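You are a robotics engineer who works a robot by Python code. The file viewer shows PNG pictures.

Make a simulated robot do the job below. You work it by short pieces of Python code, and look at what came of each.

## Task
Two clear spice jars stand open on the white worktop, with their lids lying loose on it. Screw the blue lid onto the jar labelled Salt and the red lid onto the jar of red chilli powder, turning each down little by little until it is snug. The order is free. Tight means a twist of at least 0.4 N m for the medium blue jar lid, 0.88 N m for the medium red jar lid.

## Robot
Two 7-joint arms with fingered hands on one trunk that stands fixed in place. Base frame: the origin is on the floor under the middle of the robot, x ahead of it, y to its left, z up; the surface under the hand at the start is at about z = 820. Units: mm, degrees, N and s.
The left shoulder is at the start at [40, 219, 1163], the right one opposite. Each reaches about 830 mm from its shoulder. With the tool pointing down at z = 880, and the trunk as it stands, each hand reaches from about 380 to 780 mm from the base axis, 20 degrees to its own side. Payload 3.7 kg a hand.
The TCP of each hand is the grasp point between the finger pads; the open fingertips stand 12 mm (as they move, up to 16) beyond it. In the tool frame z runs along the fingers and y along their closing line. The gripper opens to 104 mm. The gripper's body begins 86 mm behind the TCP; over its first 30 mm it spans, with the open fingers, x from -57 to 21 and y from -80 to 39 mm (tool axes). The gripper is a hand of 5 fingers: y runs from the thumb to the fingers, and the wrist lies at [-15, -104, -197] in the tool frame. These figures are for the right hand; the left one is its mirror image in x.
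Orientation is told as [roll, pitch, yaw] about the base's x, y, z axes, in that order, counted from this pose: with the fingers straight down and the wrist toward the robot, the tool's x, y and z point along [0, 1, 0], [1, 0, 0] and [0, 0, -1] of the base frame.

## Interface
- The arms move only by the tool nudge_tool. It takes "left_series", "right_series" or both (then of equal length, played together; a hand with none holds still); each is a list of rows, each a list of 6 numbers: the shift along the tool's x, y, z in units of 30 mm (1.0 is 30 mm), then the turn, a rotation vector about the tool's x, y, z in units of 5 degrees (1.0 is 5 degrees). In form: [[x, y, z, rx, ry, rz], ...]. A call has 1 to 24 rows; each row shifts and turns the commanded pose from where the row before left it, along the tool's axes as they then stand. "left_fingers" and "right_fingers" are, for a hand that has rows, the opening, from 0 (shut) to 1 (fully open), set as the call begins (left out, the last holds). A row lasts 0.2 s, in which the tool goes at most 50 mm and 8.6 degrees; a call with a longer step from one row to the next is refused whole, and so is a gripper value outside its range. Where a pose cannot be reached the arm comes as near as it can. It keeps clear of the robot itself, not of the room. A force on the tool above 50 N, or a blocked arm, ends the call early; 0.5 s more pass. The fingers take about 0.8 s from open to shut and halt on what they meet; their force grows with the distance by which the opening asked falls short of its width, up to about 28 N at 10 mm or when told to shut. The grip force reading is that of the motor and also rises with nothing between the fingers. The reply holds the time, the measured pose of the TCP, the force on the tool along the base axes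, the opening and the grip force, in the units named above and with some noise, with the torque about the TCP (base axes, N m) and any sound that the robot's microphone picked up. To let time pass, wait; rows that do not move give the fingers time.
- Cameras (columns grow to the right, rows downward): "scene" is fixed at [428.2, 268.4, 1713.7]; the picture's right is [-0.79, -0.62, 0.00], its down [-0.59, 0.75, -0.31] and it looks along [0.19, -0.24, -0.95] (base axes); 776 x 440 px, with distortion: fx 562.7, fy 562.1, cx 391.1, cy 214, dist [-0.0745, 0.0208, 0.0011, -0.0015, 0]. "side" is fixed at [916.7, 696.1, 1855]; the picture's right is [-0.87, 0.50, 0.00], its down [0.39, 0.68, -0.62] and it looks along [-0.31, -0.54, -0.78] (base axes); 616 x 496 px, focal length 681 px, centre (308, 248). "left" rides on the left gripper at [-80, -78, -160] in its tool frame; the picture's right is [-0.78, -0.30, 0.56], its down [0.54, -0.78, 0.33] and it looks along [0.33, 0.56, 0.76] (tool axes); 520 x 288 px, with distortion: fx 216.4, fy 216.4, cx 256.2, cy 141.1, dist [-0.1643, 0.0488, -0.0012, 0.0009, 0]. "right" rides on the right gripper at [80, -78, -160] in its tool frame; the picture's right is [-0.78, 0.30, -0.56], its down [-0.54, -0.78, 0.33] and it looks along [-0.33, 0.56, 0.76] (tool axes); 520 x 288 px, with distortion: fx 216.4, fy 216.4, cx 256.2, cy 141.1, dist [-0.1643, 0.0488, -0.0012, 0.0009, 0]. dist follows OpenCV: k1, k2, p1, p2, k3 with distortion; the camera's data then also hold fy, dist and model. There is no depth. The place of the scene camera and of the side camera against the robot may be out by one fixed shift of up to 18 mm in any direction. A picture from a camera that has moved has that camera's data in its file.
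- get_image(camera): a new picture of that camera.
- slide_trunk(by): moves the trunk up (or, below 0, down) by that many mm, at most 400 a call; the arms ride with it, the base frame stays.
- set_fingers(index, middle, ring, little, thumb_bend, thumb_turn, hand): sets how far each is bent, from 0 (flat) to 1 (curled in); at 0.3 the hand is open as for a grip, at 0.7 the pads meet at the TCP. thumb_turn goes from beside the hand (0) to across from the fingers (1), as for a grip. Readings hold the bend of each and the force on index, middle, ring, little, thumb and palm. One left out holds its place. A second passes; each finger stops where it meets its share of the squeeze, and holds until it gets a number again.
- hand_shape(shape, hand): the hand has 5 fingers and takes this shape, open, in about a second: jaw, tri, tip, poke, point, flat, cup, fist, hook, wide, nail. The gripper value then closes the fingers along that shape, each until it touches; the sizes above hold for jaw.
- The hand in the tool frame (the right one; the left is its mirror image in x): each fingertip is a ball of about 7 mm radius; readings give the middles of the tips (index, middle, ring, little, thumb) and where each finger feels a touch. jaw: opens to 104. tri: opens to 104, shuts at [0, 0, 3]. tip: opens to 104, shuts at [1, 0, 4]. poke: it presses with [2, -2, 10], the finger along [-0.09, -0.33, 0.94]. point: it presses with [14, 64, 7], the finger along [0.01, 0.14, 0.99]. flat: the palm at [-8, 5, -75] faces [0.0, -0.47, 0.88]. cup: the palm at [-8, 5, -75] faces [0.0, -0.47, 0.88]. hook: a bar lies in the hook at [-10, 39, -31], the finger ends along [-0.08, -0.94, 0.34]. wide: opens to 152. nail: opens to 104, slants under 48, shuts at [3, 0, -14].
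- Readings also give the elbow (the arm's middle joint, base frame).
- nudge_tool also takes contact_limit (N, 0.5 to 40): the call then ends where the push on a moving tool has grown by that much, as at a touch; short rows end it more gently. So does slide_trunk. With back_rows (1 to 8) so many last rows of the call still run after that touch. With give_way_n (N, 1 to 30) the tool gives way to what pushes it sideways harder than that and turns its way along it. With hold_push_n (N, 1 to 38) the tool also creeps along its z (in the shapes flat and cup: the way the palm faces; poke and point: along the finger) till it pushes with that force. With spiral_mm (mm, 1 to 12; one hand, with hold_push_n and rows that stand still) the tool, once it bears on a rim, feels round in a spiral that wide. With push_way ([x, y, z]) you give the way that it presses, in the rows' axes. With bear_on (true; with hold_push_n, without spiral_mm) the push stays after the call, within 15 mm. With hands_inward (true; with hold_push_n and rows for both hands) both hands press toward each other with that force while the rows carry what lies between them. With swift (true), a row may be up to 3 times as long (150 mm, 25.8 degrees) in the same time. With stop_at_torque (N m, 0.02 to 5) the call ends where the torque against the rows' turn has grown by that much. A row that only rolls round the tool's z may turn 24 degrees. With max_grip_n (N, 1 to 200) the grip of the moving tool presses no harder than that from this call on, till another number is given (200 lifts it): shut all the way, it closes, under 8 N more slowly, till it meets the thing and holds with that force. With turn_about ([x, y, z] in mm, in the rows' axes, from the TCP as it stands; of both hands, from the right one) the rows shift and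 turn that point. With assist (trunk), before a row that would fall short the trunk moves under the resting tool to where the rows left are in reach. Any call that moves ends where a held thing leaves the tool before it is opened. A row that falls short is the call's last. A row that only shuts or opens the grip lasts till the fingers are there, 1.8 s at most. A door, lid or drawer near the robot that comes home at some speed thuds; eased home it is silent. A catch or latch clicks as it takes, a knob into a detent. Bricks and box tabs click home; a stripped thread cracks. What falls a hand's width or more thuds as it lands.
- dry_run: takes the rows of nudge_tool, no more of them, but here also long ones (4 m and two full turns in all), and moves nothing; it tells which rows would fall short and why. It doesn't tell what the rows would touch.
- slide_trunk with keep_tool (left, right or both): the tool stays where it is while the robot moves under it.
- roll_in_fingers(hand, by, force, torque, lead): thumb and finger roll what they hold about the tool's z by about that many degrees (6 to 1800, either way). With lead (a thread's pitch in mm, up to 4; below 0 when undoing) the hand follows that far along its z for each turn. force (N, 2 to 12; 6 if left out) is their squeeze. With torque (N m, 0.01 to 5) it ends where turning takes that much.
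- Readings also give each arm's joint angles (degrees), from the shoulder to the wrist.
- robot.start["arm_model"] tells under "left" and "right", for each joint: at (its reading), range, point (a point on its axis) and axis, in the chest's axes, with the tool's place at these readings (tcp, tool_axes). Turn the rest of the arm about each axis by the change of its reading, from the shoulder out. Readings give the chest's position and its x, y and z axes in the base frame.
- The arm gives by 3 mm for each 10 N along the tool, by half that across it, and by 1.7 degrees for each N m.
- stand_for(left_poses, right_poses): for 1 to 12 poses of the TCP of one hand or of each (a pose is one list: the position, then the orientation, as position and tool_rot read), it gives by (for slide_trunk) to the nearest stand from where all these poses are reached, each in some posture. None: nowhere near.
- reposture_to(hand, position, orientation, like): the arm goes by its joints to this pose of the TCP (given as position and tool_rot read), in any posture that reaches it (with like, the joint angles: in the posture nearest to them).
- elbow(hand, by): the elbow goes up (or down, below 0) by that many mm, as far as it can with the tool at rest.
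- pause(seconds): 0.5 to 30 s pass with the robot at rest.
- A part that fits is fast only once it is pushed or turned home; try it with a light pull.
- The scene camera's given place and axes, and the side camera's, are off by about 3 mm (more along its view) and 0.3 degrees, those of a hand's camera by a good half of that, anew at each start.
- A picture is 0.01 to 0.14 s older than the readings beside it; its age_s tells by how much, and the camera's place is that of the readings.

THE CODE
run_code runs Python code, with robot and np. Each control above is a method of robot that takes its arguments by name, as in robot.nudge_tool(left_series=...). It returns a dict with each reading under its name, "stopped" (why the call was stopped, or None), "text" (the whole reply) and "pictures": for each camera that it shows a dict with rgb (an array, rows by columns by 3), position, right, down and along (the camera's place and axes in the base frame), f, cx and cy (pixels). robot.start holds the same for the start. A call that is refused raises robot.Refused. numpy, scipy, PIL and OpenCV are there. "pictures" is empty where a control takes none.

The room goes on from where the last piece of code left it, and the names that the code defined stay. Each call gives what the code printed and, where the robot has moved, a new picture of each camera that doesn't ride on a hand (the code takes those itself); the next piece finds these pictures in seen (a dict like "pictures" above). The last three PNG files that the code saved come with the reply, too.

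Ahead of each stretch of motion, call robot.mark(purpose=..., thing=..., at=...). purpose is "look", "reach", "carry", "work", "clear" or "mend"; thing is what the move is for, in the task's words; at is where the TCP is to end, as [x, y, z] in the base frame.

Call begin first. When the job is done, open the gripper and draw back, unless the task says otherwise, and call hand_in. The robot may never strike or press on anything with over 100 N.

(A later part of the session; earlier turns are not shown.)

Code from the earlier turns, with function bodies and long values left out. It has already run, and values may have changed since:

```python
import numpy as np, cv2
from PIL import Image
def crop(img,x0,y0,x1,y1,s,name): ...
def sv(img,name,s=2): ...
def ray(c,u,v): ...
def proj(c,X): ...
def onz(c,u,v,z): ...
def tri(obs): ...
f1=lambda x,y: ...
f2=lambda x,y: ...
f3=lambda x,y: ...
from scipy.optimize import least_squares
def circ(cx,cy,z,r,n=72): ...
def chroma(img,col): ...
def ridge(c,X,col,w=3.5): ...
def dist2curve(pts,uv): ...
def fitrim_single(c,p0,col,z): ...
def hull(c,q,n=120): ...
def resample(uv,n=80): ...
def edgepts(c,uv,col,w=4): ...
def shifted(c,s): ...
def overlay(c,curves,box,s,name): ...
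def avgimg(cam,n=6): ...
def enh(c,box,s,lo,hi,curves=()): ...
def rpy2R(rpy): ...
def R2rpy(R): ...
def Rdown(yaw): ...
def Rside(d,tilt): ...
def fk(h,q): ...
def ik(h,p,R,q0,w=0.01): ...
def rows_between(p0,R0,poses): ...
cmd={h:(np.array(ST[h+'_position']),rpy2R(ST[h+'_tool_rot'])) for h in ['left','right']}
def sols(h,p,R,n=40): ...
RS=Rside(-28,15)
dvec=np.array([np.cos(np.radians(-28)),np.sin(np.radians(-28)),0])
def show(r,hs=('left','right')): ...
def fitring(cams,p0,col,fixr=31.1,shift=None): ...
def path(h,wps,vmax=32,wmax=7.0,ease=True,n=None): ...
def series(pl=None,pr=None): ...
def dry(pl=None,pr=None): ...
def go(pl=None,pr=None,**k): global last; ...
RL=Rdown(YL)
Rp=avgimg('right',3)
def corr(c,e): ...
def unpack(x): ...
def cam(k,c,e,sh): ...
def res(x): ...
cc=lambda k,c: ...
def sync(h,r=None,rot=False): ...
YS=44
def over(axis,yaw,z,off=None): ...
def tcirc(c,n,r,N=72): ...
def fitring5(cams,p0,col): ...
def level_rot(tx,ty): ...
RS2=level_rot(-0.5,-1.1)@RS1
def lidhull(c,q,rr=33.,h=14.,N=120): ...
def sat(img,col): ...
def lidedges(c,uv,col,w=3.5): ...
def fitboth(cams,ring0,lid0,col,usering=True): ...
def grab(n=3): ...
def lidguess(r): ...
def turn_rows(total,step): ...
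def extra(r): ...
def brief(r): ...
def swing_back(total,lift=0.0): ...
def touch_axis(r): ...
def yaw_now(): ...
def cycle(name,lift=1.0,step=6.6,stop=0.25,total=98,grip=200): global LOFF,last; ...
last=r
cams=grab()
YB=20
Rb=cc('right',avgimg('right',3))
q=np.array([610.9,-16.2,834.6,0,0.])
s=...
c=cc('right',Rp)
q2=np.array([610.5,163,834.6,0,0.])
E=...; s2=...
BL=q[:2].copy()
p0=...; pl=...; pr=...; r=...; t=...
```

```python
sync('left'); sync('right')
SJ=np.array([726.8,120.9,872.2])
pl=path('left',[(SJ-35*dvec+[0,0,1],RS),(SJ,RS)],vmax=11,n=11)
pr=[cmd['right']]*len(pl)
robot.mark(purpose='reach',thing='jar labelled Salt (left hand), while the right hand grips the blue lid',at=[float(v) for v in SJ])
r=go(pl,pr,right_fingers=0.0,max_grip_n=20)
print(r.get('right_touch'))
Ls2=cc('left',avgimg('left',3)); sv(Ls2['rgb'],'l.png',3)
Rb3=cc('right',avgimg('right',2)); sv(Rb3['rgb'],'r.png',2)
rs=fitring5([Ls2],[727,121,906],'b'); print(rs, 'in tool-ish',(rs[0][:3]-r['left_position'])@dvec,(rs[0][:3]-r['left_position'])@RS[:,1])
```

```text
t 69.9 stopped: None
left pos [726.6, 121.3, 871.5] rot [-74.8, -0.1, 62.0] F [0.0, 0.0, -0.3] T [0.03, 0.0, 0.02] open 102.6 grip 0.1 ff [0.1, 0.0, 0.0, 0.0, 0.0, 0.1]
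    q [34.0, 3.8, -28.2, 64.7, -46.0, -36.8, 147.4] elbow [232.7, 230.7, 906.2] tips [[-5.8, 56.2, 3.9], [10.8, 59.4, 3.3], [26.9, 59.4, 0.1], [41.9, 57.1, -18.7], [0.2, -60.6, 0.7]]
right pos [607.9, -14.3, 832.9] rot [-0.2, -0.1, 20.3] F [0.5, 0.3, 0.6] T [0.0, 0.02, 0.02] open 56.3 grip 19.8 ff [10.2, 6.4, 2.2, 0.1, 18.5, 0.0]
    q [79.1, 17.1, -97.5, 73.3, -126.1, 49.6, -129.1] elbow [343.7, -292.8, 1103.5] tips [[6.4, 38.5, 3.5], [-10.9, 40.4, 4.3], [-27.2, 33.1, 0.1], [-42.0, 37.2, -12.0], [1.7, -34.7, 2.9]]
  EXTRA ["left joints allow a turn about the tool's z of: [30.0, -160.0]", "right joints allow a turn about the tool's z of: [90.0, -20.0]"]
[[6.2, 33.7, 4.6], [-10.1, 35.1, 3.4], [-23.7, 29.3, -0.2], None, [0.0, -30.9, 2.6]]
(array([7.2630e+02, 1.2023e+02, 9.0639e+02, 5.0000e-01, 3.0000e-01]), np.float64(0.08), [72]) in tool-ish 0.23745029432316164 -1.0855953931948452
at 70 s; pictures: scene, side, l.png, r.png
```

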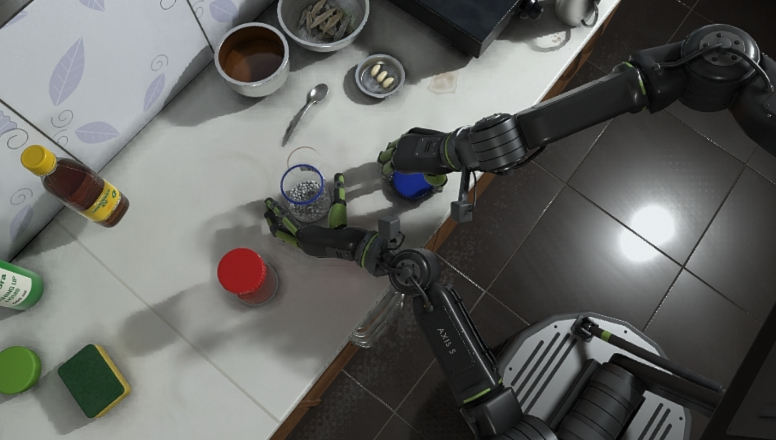

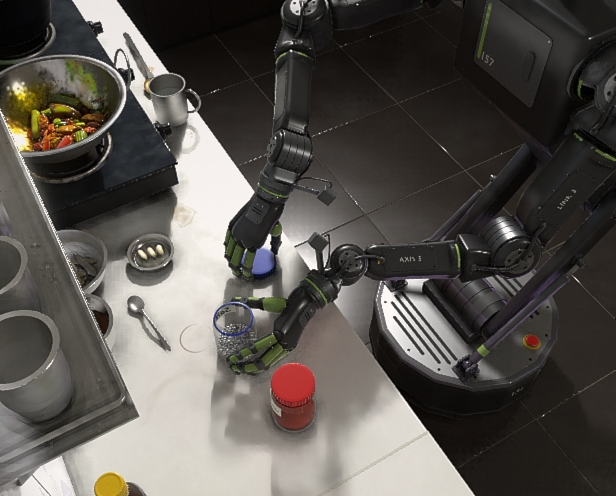

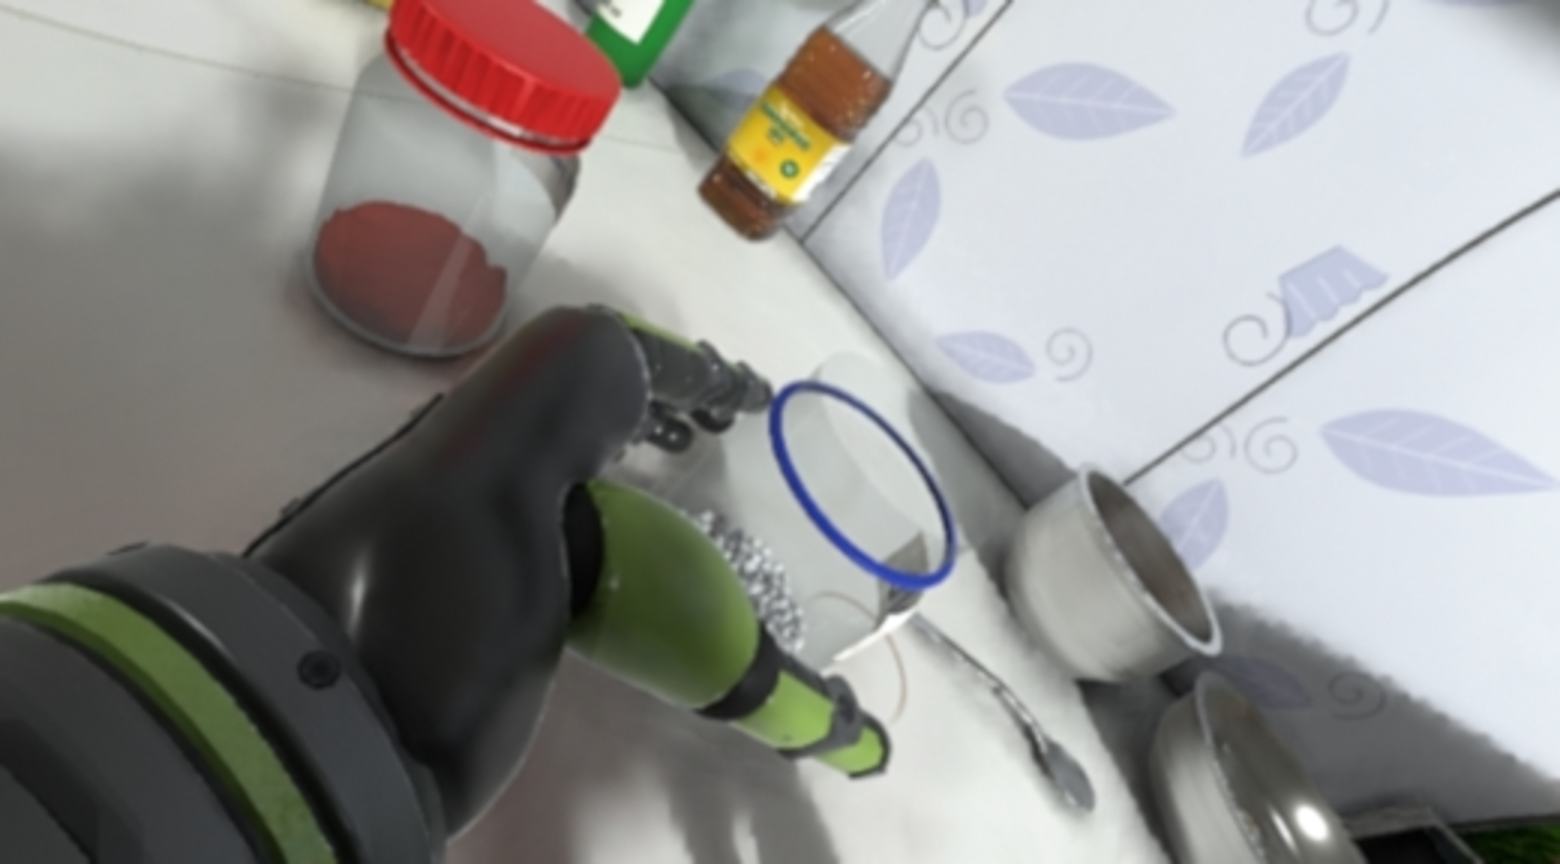

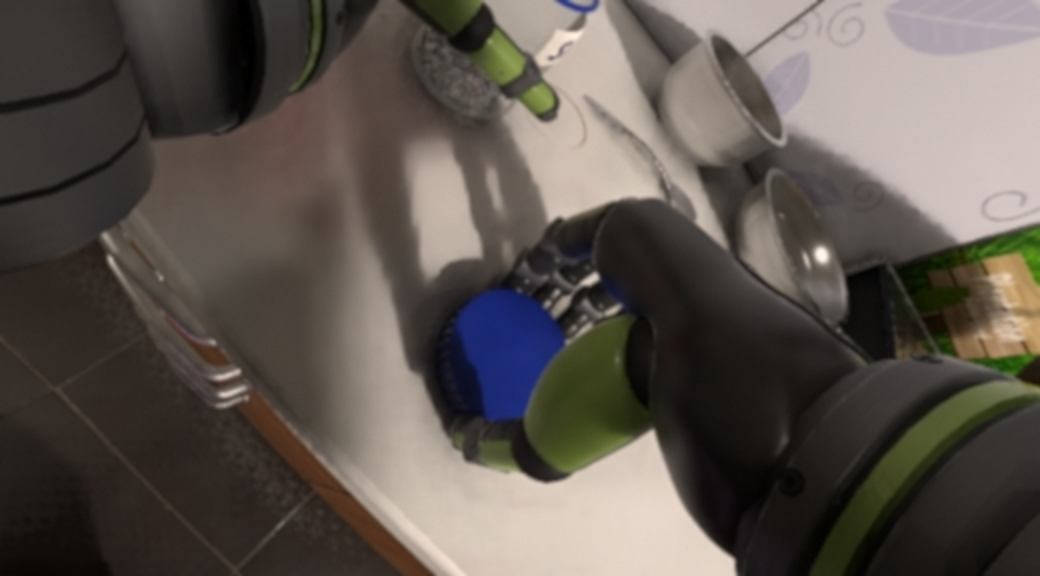

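```python
LOFF=touch_axis(last); print(LOFF)
sync('left'); sync('right')
p0=cmd['right'][0]
pr=path('right',[(p0+[0,-2,40],cmd['right'][1]),([602,-20,962],Rdown(28))],vmax=16,n=12)
pl=[cmd['left']]*len(pr); HOME_S=cmd['left'][0].copy()
dry(pl,pr)
robot.mark(purpose='carry',thing='blue lid (right hand), while the left hand grips the jar labelled Salt',at=[602.,-20.,962.])
r=go(pl,pr,left_fingers=0.0)
print(r.get('left_touch'),r.get('right_touch'))
Ls3=cc('left',avgimg('left',3)); sv(Ls3['rgb'],'l.png',3)
rs=fitring5([Ls3],[727,121,906],'b'); print(rs)
```

```text
[-4.77359045  2.9252724   0.        ]
every row is in reach
left fingertips at the last pose, as now bent (base frame): [[758.0, 168.0, 875.0], [756.0, 172.0, 859.0], [749.0, 176.0, 845.0], [728.0, 185.0, 834.0], [700.0, 67.0, 870.0]]
right fingertips at the last pose, as now bent (base frame): [[632.0, 4.0, 958.0], [641.0, -10.0, 958.0], [643.0, -27.0, 962.0], [653.0, -39.0, 974.0], [570.0, -35.0, 959.0]]
t 72.8 stopped: None
left pos [726.7, 121.4, 871.7] rot [-74.9, -0.1, 62.1] F [0.2, 0.1, 0.5] T [0.07, -0.05, -0.03] open 68.8 grip 19.7 ff [3.6, 10.7, 2.2, 0.1, 16.0, 0.0]
    q [34.0, 3.8, -28.2, 64.7, -46.2, -36.7, 147.4] elbow [232.7, 230.7, 906.2] tips [[-6.2, 42.3, 5.6], [11.3, 41.1, 3.9], [27.8, 40.5, 0.1], [42.8, 41.8, -12.3], [-1.0, -38.1, 3.1]]
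right pos [599.4, -17.6, 961.9] rot [0.0, -0.1, 28.3] F [0.9, 0.0, -0.2] T [0.01, 0.03, 0.0] open 56.5 grip 19.9 ff [9.8, 6.5, 2.3, 0.0, 18.1, 0.1]
    q [91.0, 22.1, -91.6, 80.8, -110.3, 57.7, -143.2] elbow [341.2, -319.1, 1167.2] tips [[6.4, 38.5, 3.5], [-10.9, 40.4, 4.3], [-28.3, 32.4, 0.1], [-42.7, 36.7, -11.8], [1.7, -34.7, 2.9]]
  EXTRA ["left joints allow a turn about the tool's z of: [30.0, -160.0]", "right joints allow a turn about the tool's z of: [110.0, -10.0]"]
[[-6.8, 37.7, -10.6], [10.8, 35.8, 3.7], [28.1, 36.2, 0.1], None, [-1.3, -33.1, 4.6]] [[6.4, 34.5, 3.7], [-10.0, 35.3, 4.3], [-24.9, 29.1, 0.5], None, [-0.6, -31.3, 2.6]]
(array([7.2812e+02, 1.2460e+02, 9.0709e+02, 5.0000e-01, 1.9400e+00]), np.float64(0.08), [72])
at 73 s; pictures: scene, side, l.png
```

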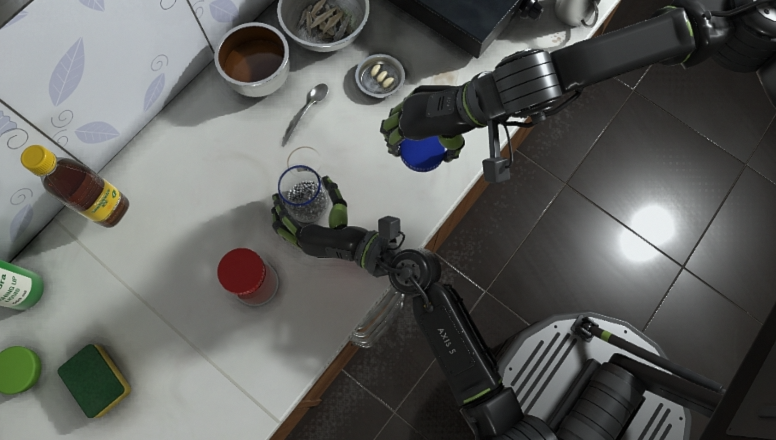

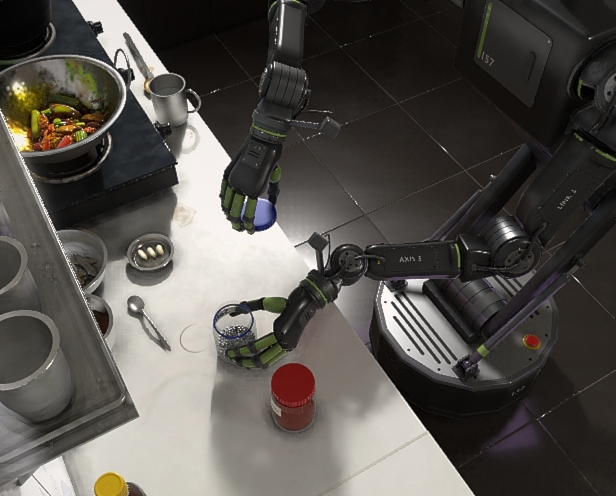

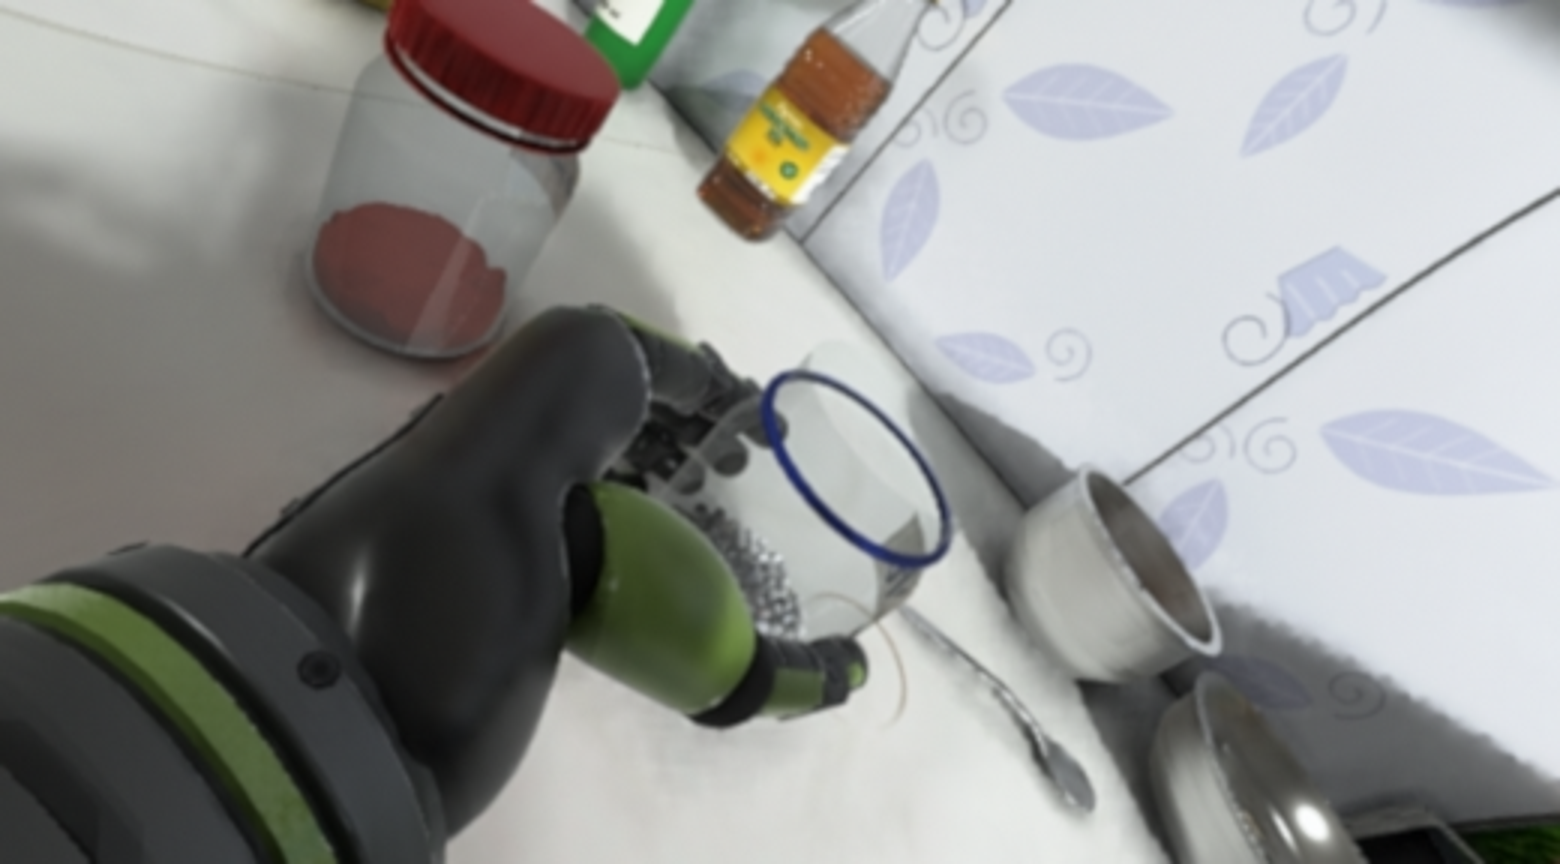

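```python
sync('left'); sync('right',rot=True)
RS3=level_rot(0.2,0.7)@RS
p0=cmd['left'][0]
pl=[cmd['left']]*2+path('left',[(p0+[-5,-2,10],RS3),([650,92,883],RS3),([580,65,880],RS3),([574,62.5,877.5],RS3)],vmax=16)
AX=np.array([574.,64.]); t=over(AX,YS,952)
n0=int(len(pl)*0.55)
pr=[cmd['right']]*n0+path('right',[([584,30,960],Rdown(38)),t],vmax=14)
print(len(pl),n0,len(pr),pl[n0][0].round()); dry(pl,pr)
robot.mark(purpose='carry',thing='jar labelled Salt (left hand) and blue lid (right hand)',at=[574.,62.5,873.])
r=go(pl,pr)
print(r.get('left_touch'),r.get('right_touch'))
Ls4=cc('left',avgimg('left',3)); sv(Ls4['rgb'],'l.png',3)
rs=fitring5([Ls4],np.array(r['left_position'])+[0,2,34.5],'b'); print(rs)
```

```text
16 8 16 [653.  93. 883.]
every row is in reach
left fingertips at the last pose, as now bent (base frame): [[601.0, 96.0, 881.0], [595.0, 98.0, 865.0], [587.0, 102.0, 850.0], [574.0, 110.0, 839.0], [559.0, 27.0, 876.0]]
right fingertips at the last pose, as now bent (base frame): [[593.0, 94.0, 948.0], [606.0, 84.0, 948.0], [613.0, 66.0, 952.0], [625.0, 58.0, 964.0], [544.0, 40.0, 949.0]]
t 76.4 stopped: None
left pos [572.5, 62.1, 876.9] rot [-74.9, -0.5, 62.1] F [0.8, -0.6, -0.5] T [-0.01, 0.01, -0.03] open 69.7 grip 19.8 ff [3.9, 10.5, 2.8, 0.0, 17.0, 0.0]
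    q [11.9, 5.0, -36.1, 99.1, -51.9, -54.8, 141.7] elbow [118.9, 237.3, 853.1] tips [[-5.3, 42.6, 5.6], [11.3, 41.1, 3.9], [27.8, 40.5, 0.1], [42.8, 41.8, -12.3], [0.8, -37.7, 3.1]]
right pos [571.6, 63.9, 952.7] rot [0.1, -0.3, 43.9] F [-0.1, 0.7, -0.7] T [-0.02, 0.05, 0.02] open 56.5 grip 20.0 ff [9.8, 6.5, 2.4, 0.1, 18.2, 0.0]
    q [89.0, 13.5, -90.5, 76.9, -105.3, 54.2, -155.8] elbow [352.8, -273.6, 1156.6] tips [[6.4, 38.5, 3.5], [-10.9, 40.4, 4.3], [-28.3, 32.4, 0.1], [-42.7, 36.7, -11.8], [1.7, -34.7, 2.9]]
  EXTRA ["left joints allow a turn about the tool's z of: [350.0, -40.0]", "right joints allow a turn about the tool's z of: [110.0, 0.0]"]
[[-7.7, 37.3, -10.9], [11.0, 35.1, 3.3], [28.1, 35.7, -0.5], None, [0.5, -33.5, 4.2]] [[6.2, 33.4, 4.0], [-10.2, 35.6, 3.9], [-25.4, 28.8, 0.2], None, [-1.2, -31.1, 3.2]]
(array([5.7502e+02, 6.5260e+01, 9.1238e+02, 9.3000e-01, 2.6000e-01]), np.float64(0.09), [61])
at 76 s; pictures: scene, side, l.png
```

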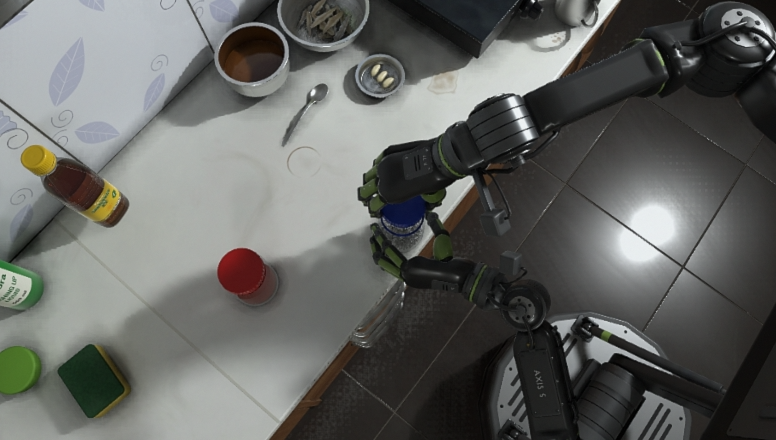

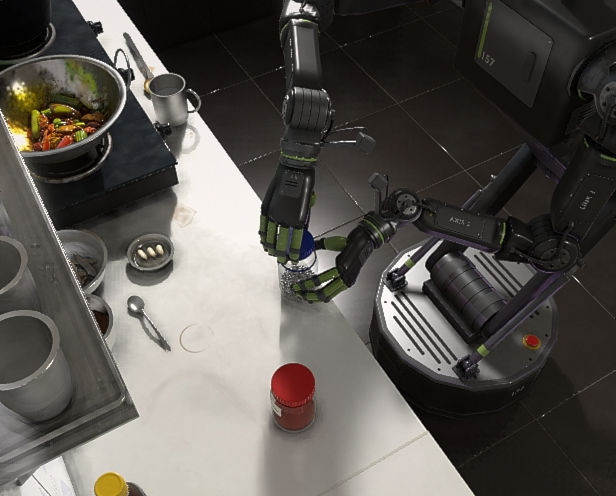

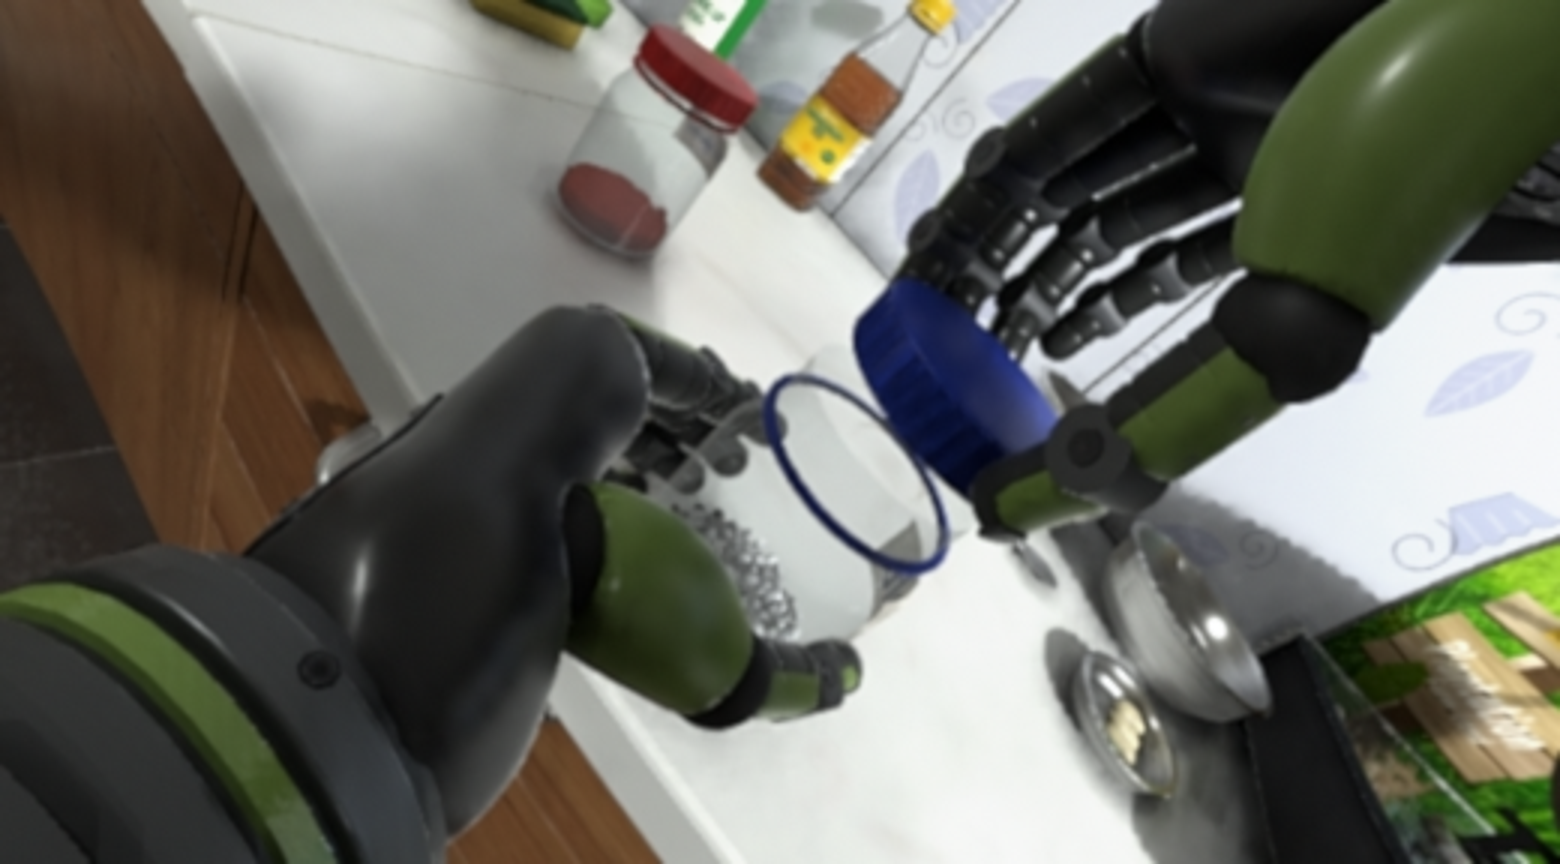

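```python
sync('left')
RS4=level_rot(0.4,0.1)@RS3
p0=cmd['left'][0]
pl=[(p0+[0,0,-dz],RS4) for dz in np.arange(1.5,11,1.0)]
robot.mark(purpose='carry',thing='jar labelled Salt',at=[float(p0[0]),float(p0[1]),872.])
r=go(pl,contact_limit=4); sync('left')
cams=grab(4)
rs=fitring5([cams['left']],np.array(r['left_position'])+[2,3,35],'b'); print(rs)
print('guess',lidguess(r),r['right_position'])
x=fitboth(cams,rs[0],lidguess(r),'b'); x2=fitboth({k:cams[k] for k in ('left','right')},rs[0],lidguess(r),'b')
cv=[tcirc(x[:3],[0,0,1],31.1,40),circ(*x[5:8],33,40),circ(*(x[5:8]-[0,0,14]),33,40)]
Image.fromarray(enh(cams['left'],(240,70,385,210),7,0,230,cv)).save('a.png')
Image.fromarray(enh(cams['right'],(170,120,300,240),8,0,170,cv)).save('b.png')
```

```text
t 78.7 stopped: stopped in row 9 (left hand): the force on the tool changed by as much as was asked; the commanded pose now lies on the row's line, as far along as the tool got
left pos [574.6, 62.2, 870.1] rot [-74.9, -1.0, 62.1] F [0.0, 0.8, 0.9] T [0.05, -0.01, 0.01] open 68.7 grip 20.4 ff [2.9, 10.6, 3.0, 0.1, 16.2, 0.0]
    q [11.8, 4.6, -36.1, 97.3, -53.5, -53.7, 143.2] elbow [120.7, 232.6, 853.2] tips [[-6.2, 42.9, 5.9], [11.3, 41.1, 3.9], [28.1, 42.8, 0.3], [42.8, 41.8, -12.3], [0.2, -37.9, 3.5]]
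  EXTRA ["left joints allow a turn about the tool's z of: [250.0, -40.0]", "stopped in row 9 (left hand): the force on the tool changed by as much as was asked; the commanded pose now lies on the row's line, as far along as the tool got"]
(array([5.7541e+02, 6.3990e+01, 9.0646e+02, 3.8000e-01, 2.1000e-01]), np.float64(0.09), [72])
guess [576.71141573  62.37656046 954.80694717] [571.3, 63.8, 952.3]
ring [5.750e+02 6.460e+01 9.065e+02 5.000e-01 1.000e-01] lid [ 5.760e+02  6.130e+01  9.531e+02 -7.000e-01 -5.000e-01] r,h [33.3 13.8] px [ 0.6  0.5 -0.8 -0.5 -0.1  0.2  0.1  0.2] sd [0.5 0.5 0.6 0.3 0.2 0.5 0.5 0.6 0.6 0.4] {'left': (65, 71), 'right': (46, 28), 'scene': (31, 29), 'side': (26, 24)}
ring [5.749e+02 6.440e+01 9.065e+02 5.000e-01 1.000e-01] lid [ 5.761e+02  6.130e+01  9.530e+02 -8.000e-01 -6.000e-01] r,h [33.1 13.8] px [ 0.5  0.3 -0.9 -0.7] sd [0.6 0.6 0.6 0.3 0.2 0.6 0.6 0.6 0.7 0.4] {'left': (65, 71), 'right': (46, 28)}
at 79 s; pictures: scene, side, a.png, b.png
```

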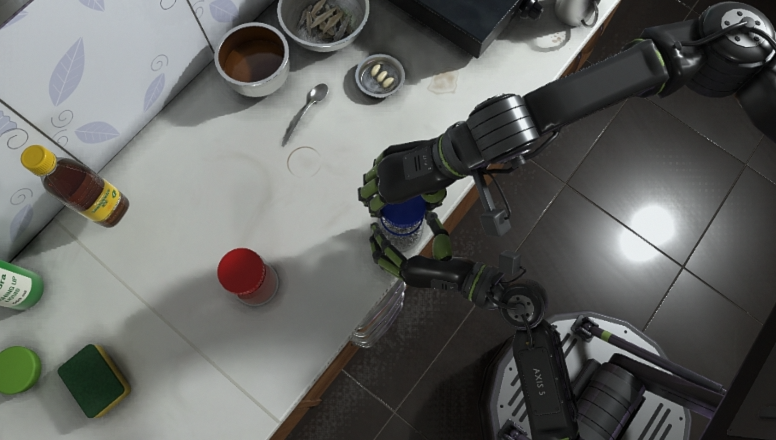

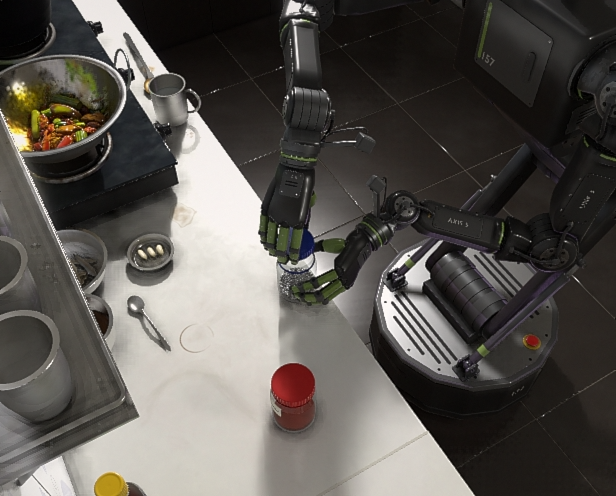

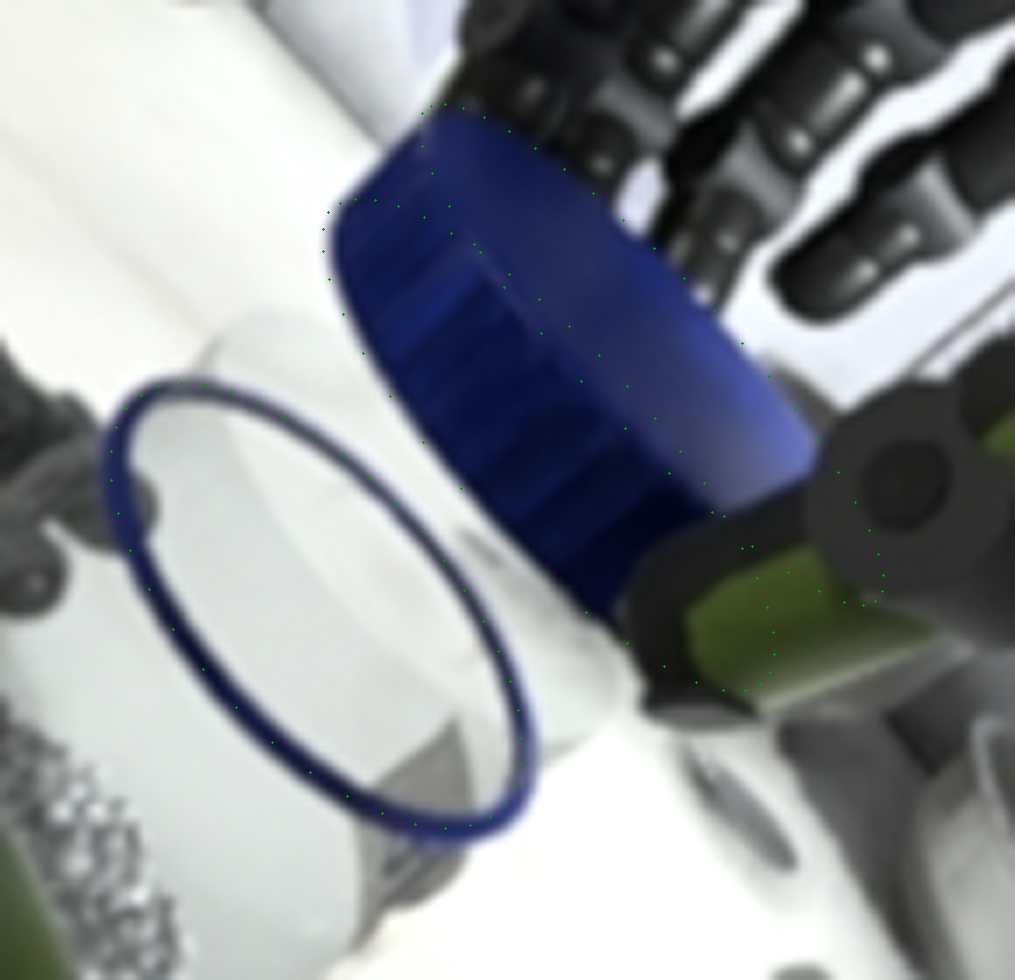

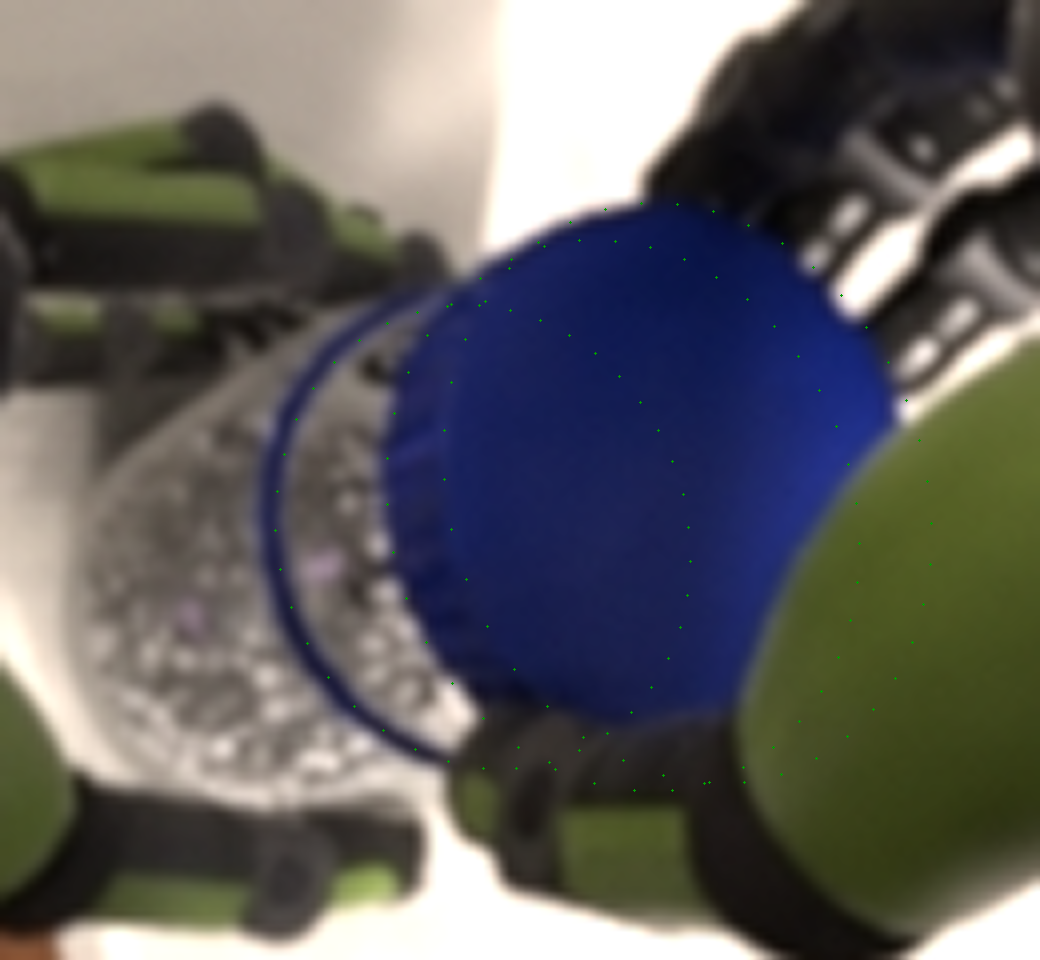

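```python
sync('right',rot=True)
LOFF=np.array([-5.0,2.1,0]); AX=np.array([575.1,64.4])
t=over(AX,YS,936.5); print(t[0])
robot.mark(purpose='carry',thing='blue lid',at=[float(t[0][0]),float(t[0][1]),925.])
r=go(pr=path('right',[t],vmax=8))
err=t[0]-np.array(r['right_position']); print('err',err.round(1))
sync('right'); RR=cmd['right'][1]
p0=cmd['right'][0]+np.r_[0.6*err[:2],0]
pr=[(p0-[0,0,dz],RR) for dz in np.arange(1.2,20,1.2)]
r=go(pr=pr,contact_limit=4); show(r,['left']); print(r['right_touch'],touch_axis(r))
L=avgimg('left',3); Image.fromarray(enh(L,(240,80,380,220),7,0,230)).save('a.png')
```

```text
[570.11609457  66.53791642 936.5       ]
t 79.7 stopped: None
right pos [569.3, 64.7, 935.9] rot [0.1, -0.3, 43.9] F [-0.3, 0.0, 0.0] T [0.0, -0.02, -0.01] open 55.7 grip 20.2 ff [9.8, 6.5, 3.0, 0.0, 17.2, 0.1]
    q [87.5, 13.2, -91.4, 76.7, -106.9, 52.8, -155.0] elbow [353.8, -271.5, 1147.2] tips [[4.3, 38.2, 3.4], [-11.1, 39.5, 3.9], [-27.1, 33.1, -1.0], [-41.6, 32.9, -12.0], [0.9, -35.3, 2.6]]
  EXTRA ["right joints allow a turn about the tool's z of: [100.0, -10.0]"]
err [0.8 1.8 0.6]
t 82.5 stopped: stopped in row 12 (right hand): the force on the tool changed by as much as was asked; the commanded pose now lies on the row's line, as far along as the tool got
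right pos [569.9, 66.5, 925.0] rot [0.0, -0.3, 43.9] F [-0.6, 0.0, 1.1] T [-0.07, 0.01, 0.0] open 55.6 grip 20.4 ff [9.7, 6.7, 2.3, 0.0, 17.6, 0.0]
    q [86.7, 12.8, -91.8, 76.2, -107.7, 52.0, -154.8] elbow [349.4, -269.3, 1142.8] tips [[4.3, 38.2, 3.4], [-11.1, 39.5, 3.9], [-27.1, 33.1, -1.0], [-42.2, 34.5, -11.9], [1.5, -35.3, 2.9]]
  EXTRA ["right joints allow a turn about the tool's z of: [100.0, -10.0]", "stopped in row 12 (right hand): the force on the tool changed by as much as was asked; the commanded pose now lies on the row's line, as far along as the tool got"]
t 82.5 stopped: stopped in row 12 (right hand): the force on the tool changed by as much as was asked; the commanded pose now lies on the row's line, as far along as the tool got
left pos [574.1, 62.6, 870.1] rot [-75.0, -1.1, 62.0] F [1.1, 1.5, 0.7] T [0.02, 0.02, 0.01] open 68.1 grip 20.0 ff [3.2, 10.8, 3.2, 0.0, 15.8, 0.0]
    q [11.8, 4.7, -36.1, 97.4, -53.5, -53.7, 143.1] elbow [121.0, 234.7, 852.8] tips [[-6.2, 42.9, 5.9], [11.3, 41.1, 3.9], [28.1, 42.8, 0.3], [42.8, 41.8, -12.3], [-0.1, -36.9, 3.7]]
[[5.1, 33.2, 4.1], [-9.3, 34.5, 4.5], [-23.9, 29.9, 0.1], None, [-0.8, -31.0, 3.3]] [-5.91182019  2.52111485  0.        ]
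at 83 s; pictures: scene, side, a.png
```

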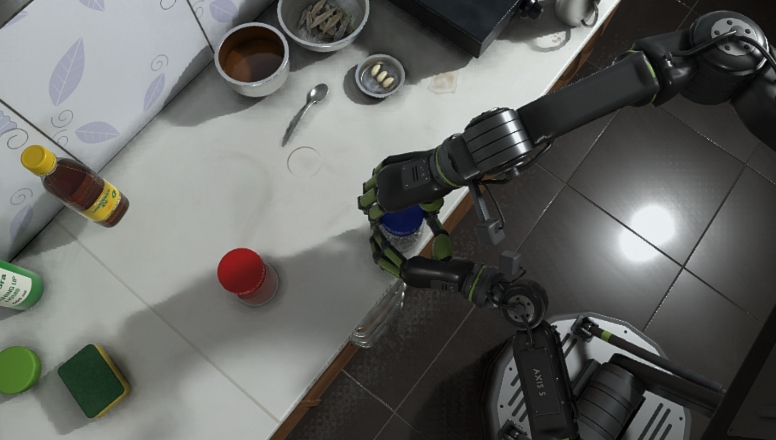

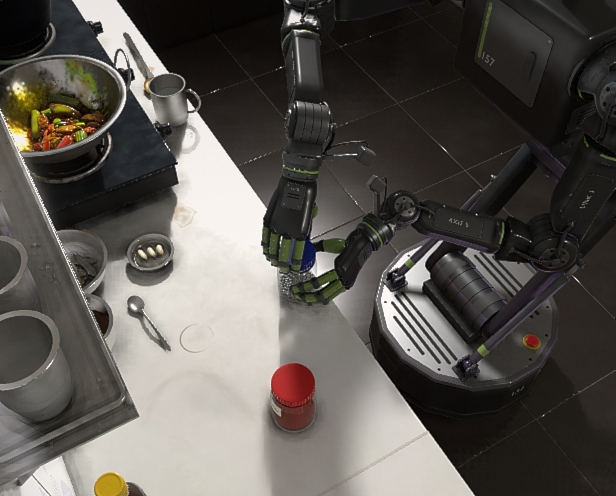

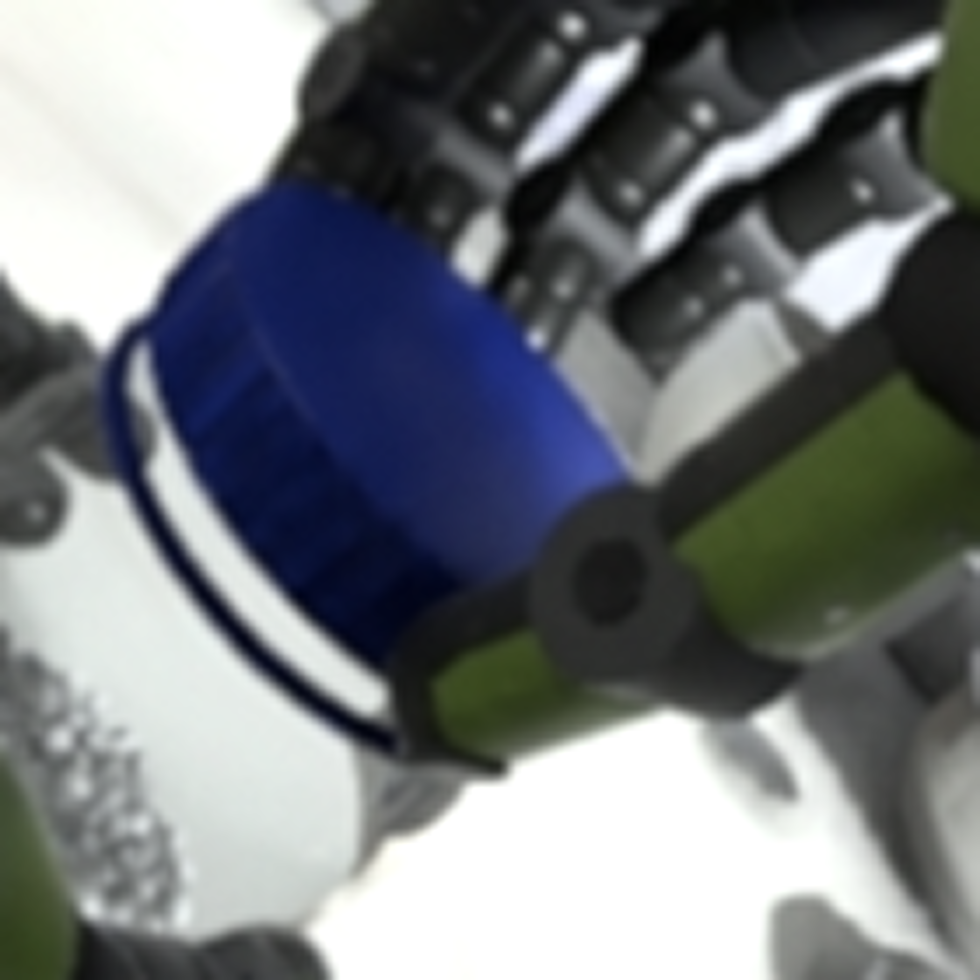

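```python
LOFF=np.array([-5.4,2.3,0])
t=over(AX,-54,924); robot.mark(purpose='work',thing='blue lid',at=[float(v) for v in t[0]])
r=robot.nudge_tool(right_series=turn_rows(98,8.3),turn_about=[float(v) for v in LOFF],hold_push_n=4,stop_at_torque=0.3); last=r; brief(r)
L=avgimg('left',3); Image.fromarray(enh(L,(240,80,380,220),7,0,230)).save('a.png')
```

```text
t 85.4 stopped: None
   right [576.2, 69.9, 925.2] [-0.2, -0.4, -54.3] F [-0.7, -1.2, 3.0] T [0.04, 0.02, 0.06] open 55.4 grip 19.5 [10.2, 6.7, 2.6, 0.1, 17.6, 0.0]
   left [573.8, 61.9, 870.0] [-75.1, -0.9, 61.9] F [0.7, 0.7, 1.1] T [0.02, 0.0, -0.05] open 67.7 grip 19.9 [2.7, 11.2, 3.2, 0.1, 16.2, 0.0]
   q [87.3, -20.2, -95.1, 37.9, -123.0, 99.7, -69.3] touch [[5.8, 34.0, 3.9], [-9.9, 34.6, 4.1], [-24.3, 28.7, 0.7], None, [-0.8, -30.7, 3.4]]
  EXTRA ["right joints allow a turn about the tool's z of: [0.0, -100.0]"]
at 85 s; pictures: scene, side, a.png
```

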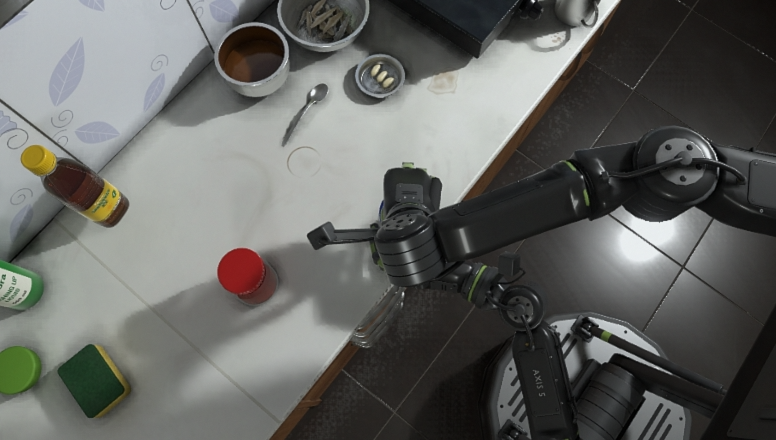

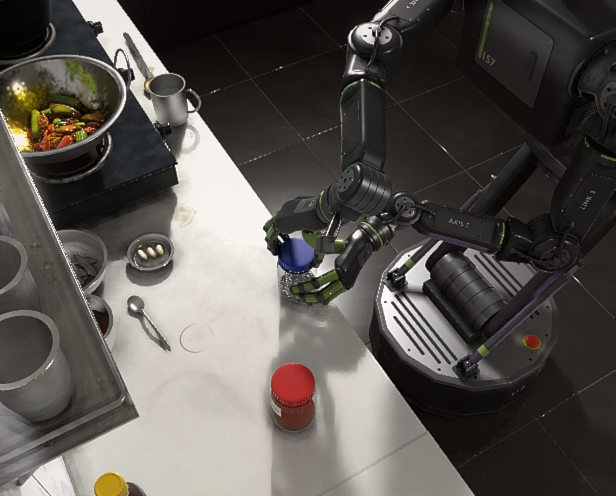

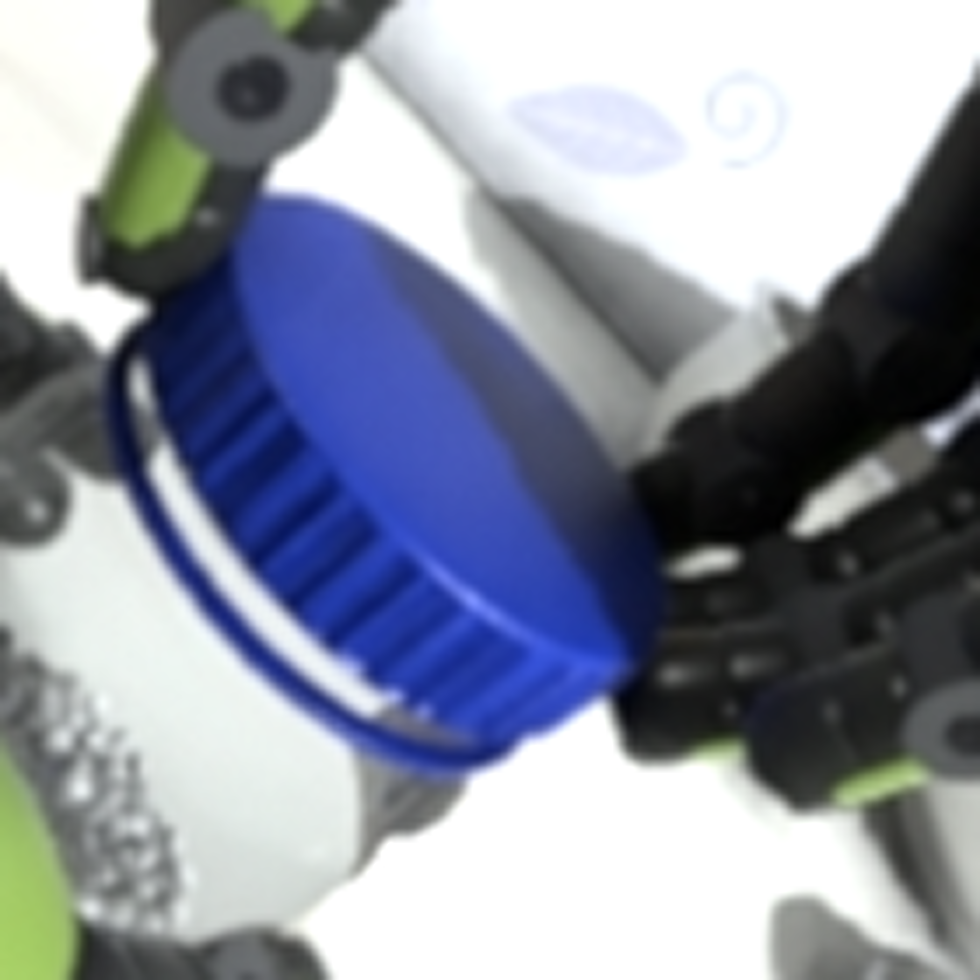

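```python
cycle('blue lid',lift=0.8,step=8.3,stop=0.22,grip=20)
```

```text
t 88.1 stopped: None
   right [568.3, 66.4, 925.1] [-0.4, 0.0, 44.3] F [-0.3, 0.3, -0.4] T [0.03, 0.0, -0.01] open 78.9 grip 0.1 [0.1, 0.1, 0.0, 0.1, 0.1, 0.0]
   left [573.4, 62.7, 869.7] [-75.1, -1.1, 62.1] F [0.5, -1.1, 0.1] T [0.06, -0.01, -0.03] open 67.7 grip 20.4 [2.2, 11.5, 2.8, 0.1, 16.2, 0.1]
   q [86.0, 12.7, -90.9, 76.1, -108.2, 52.9, -155.7] touch None
  EXTRA ["right joints allow a turn about the tool's z of: [100.0, -10.0]"]
t 89.8 stopped: None
   right [568.3, 66.6, 924.9] [-0.2, 0.2, 44.1] F [0.2, -0.1, 0.3] T [0.04, 0.05, 0.01] open 55.6 grip 19.7 [11.0, 6.3, 1.7, 0.1, 18.7, 0.0]
   left [573.5, 62.6, 869.7] [-75.1, -1.1, 62.1] F [0.2, 0.2, 0.1] T [0.03, -0.06, -0.03] open 67.2 grip 20.1 [2.0, 11.3, 3.0, 0.0, 16.3, 0.0]
   q [86.0, 12.7, -90.9, 76.1, -108.3, 52.9, -155.5] touch [[5.1, 34.0, 3.9], [-10.7, 35.0, 3.8], [-24.9, 29.1, -0.7], None, [-0.1, -29.9, 3.0]]
  EXTRA ["right joints allow a turn about the tool's z of: [100.0, -10.0]"]
axis in tool [-5.4  3.2  0. ]
t 92.7 stopped: None
   right [577.2, 71.0, 922.7] [0.0, -0.3, -54.1] F [-0.9, -1.3, 3.3] T [0.0, -0.04, 0.07] open 55.1 grip 19.5 [11.5, 6.6, 1.5, 0.1, 18.0, 0.0]
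   left [574.5, 61.4, 870.6] [-75.0, -1.0, 61.9] F [0.1, 0.2, 1.1] T [-0.02, -0.04, -0.08] open 68.2 grip 20.3 [2.1, 11.5, 2.9, 0.0, 15.8, 0.0]
   q [86.7, -20.0, -93.9, 38.1, -124.5, 99.7, -69.5] touch [[4.8, 33.2, 4.1], [-9.8, 34.6, 4.0], [-24.7, 28.6, -0.9], None, [-1.2, -30.4, 1.9]]
  EXTRA ["right joints allow a turn about the tool's z of: [0.0, -100.0]"]
at 93 s; pictures: scene, side, a.png
```

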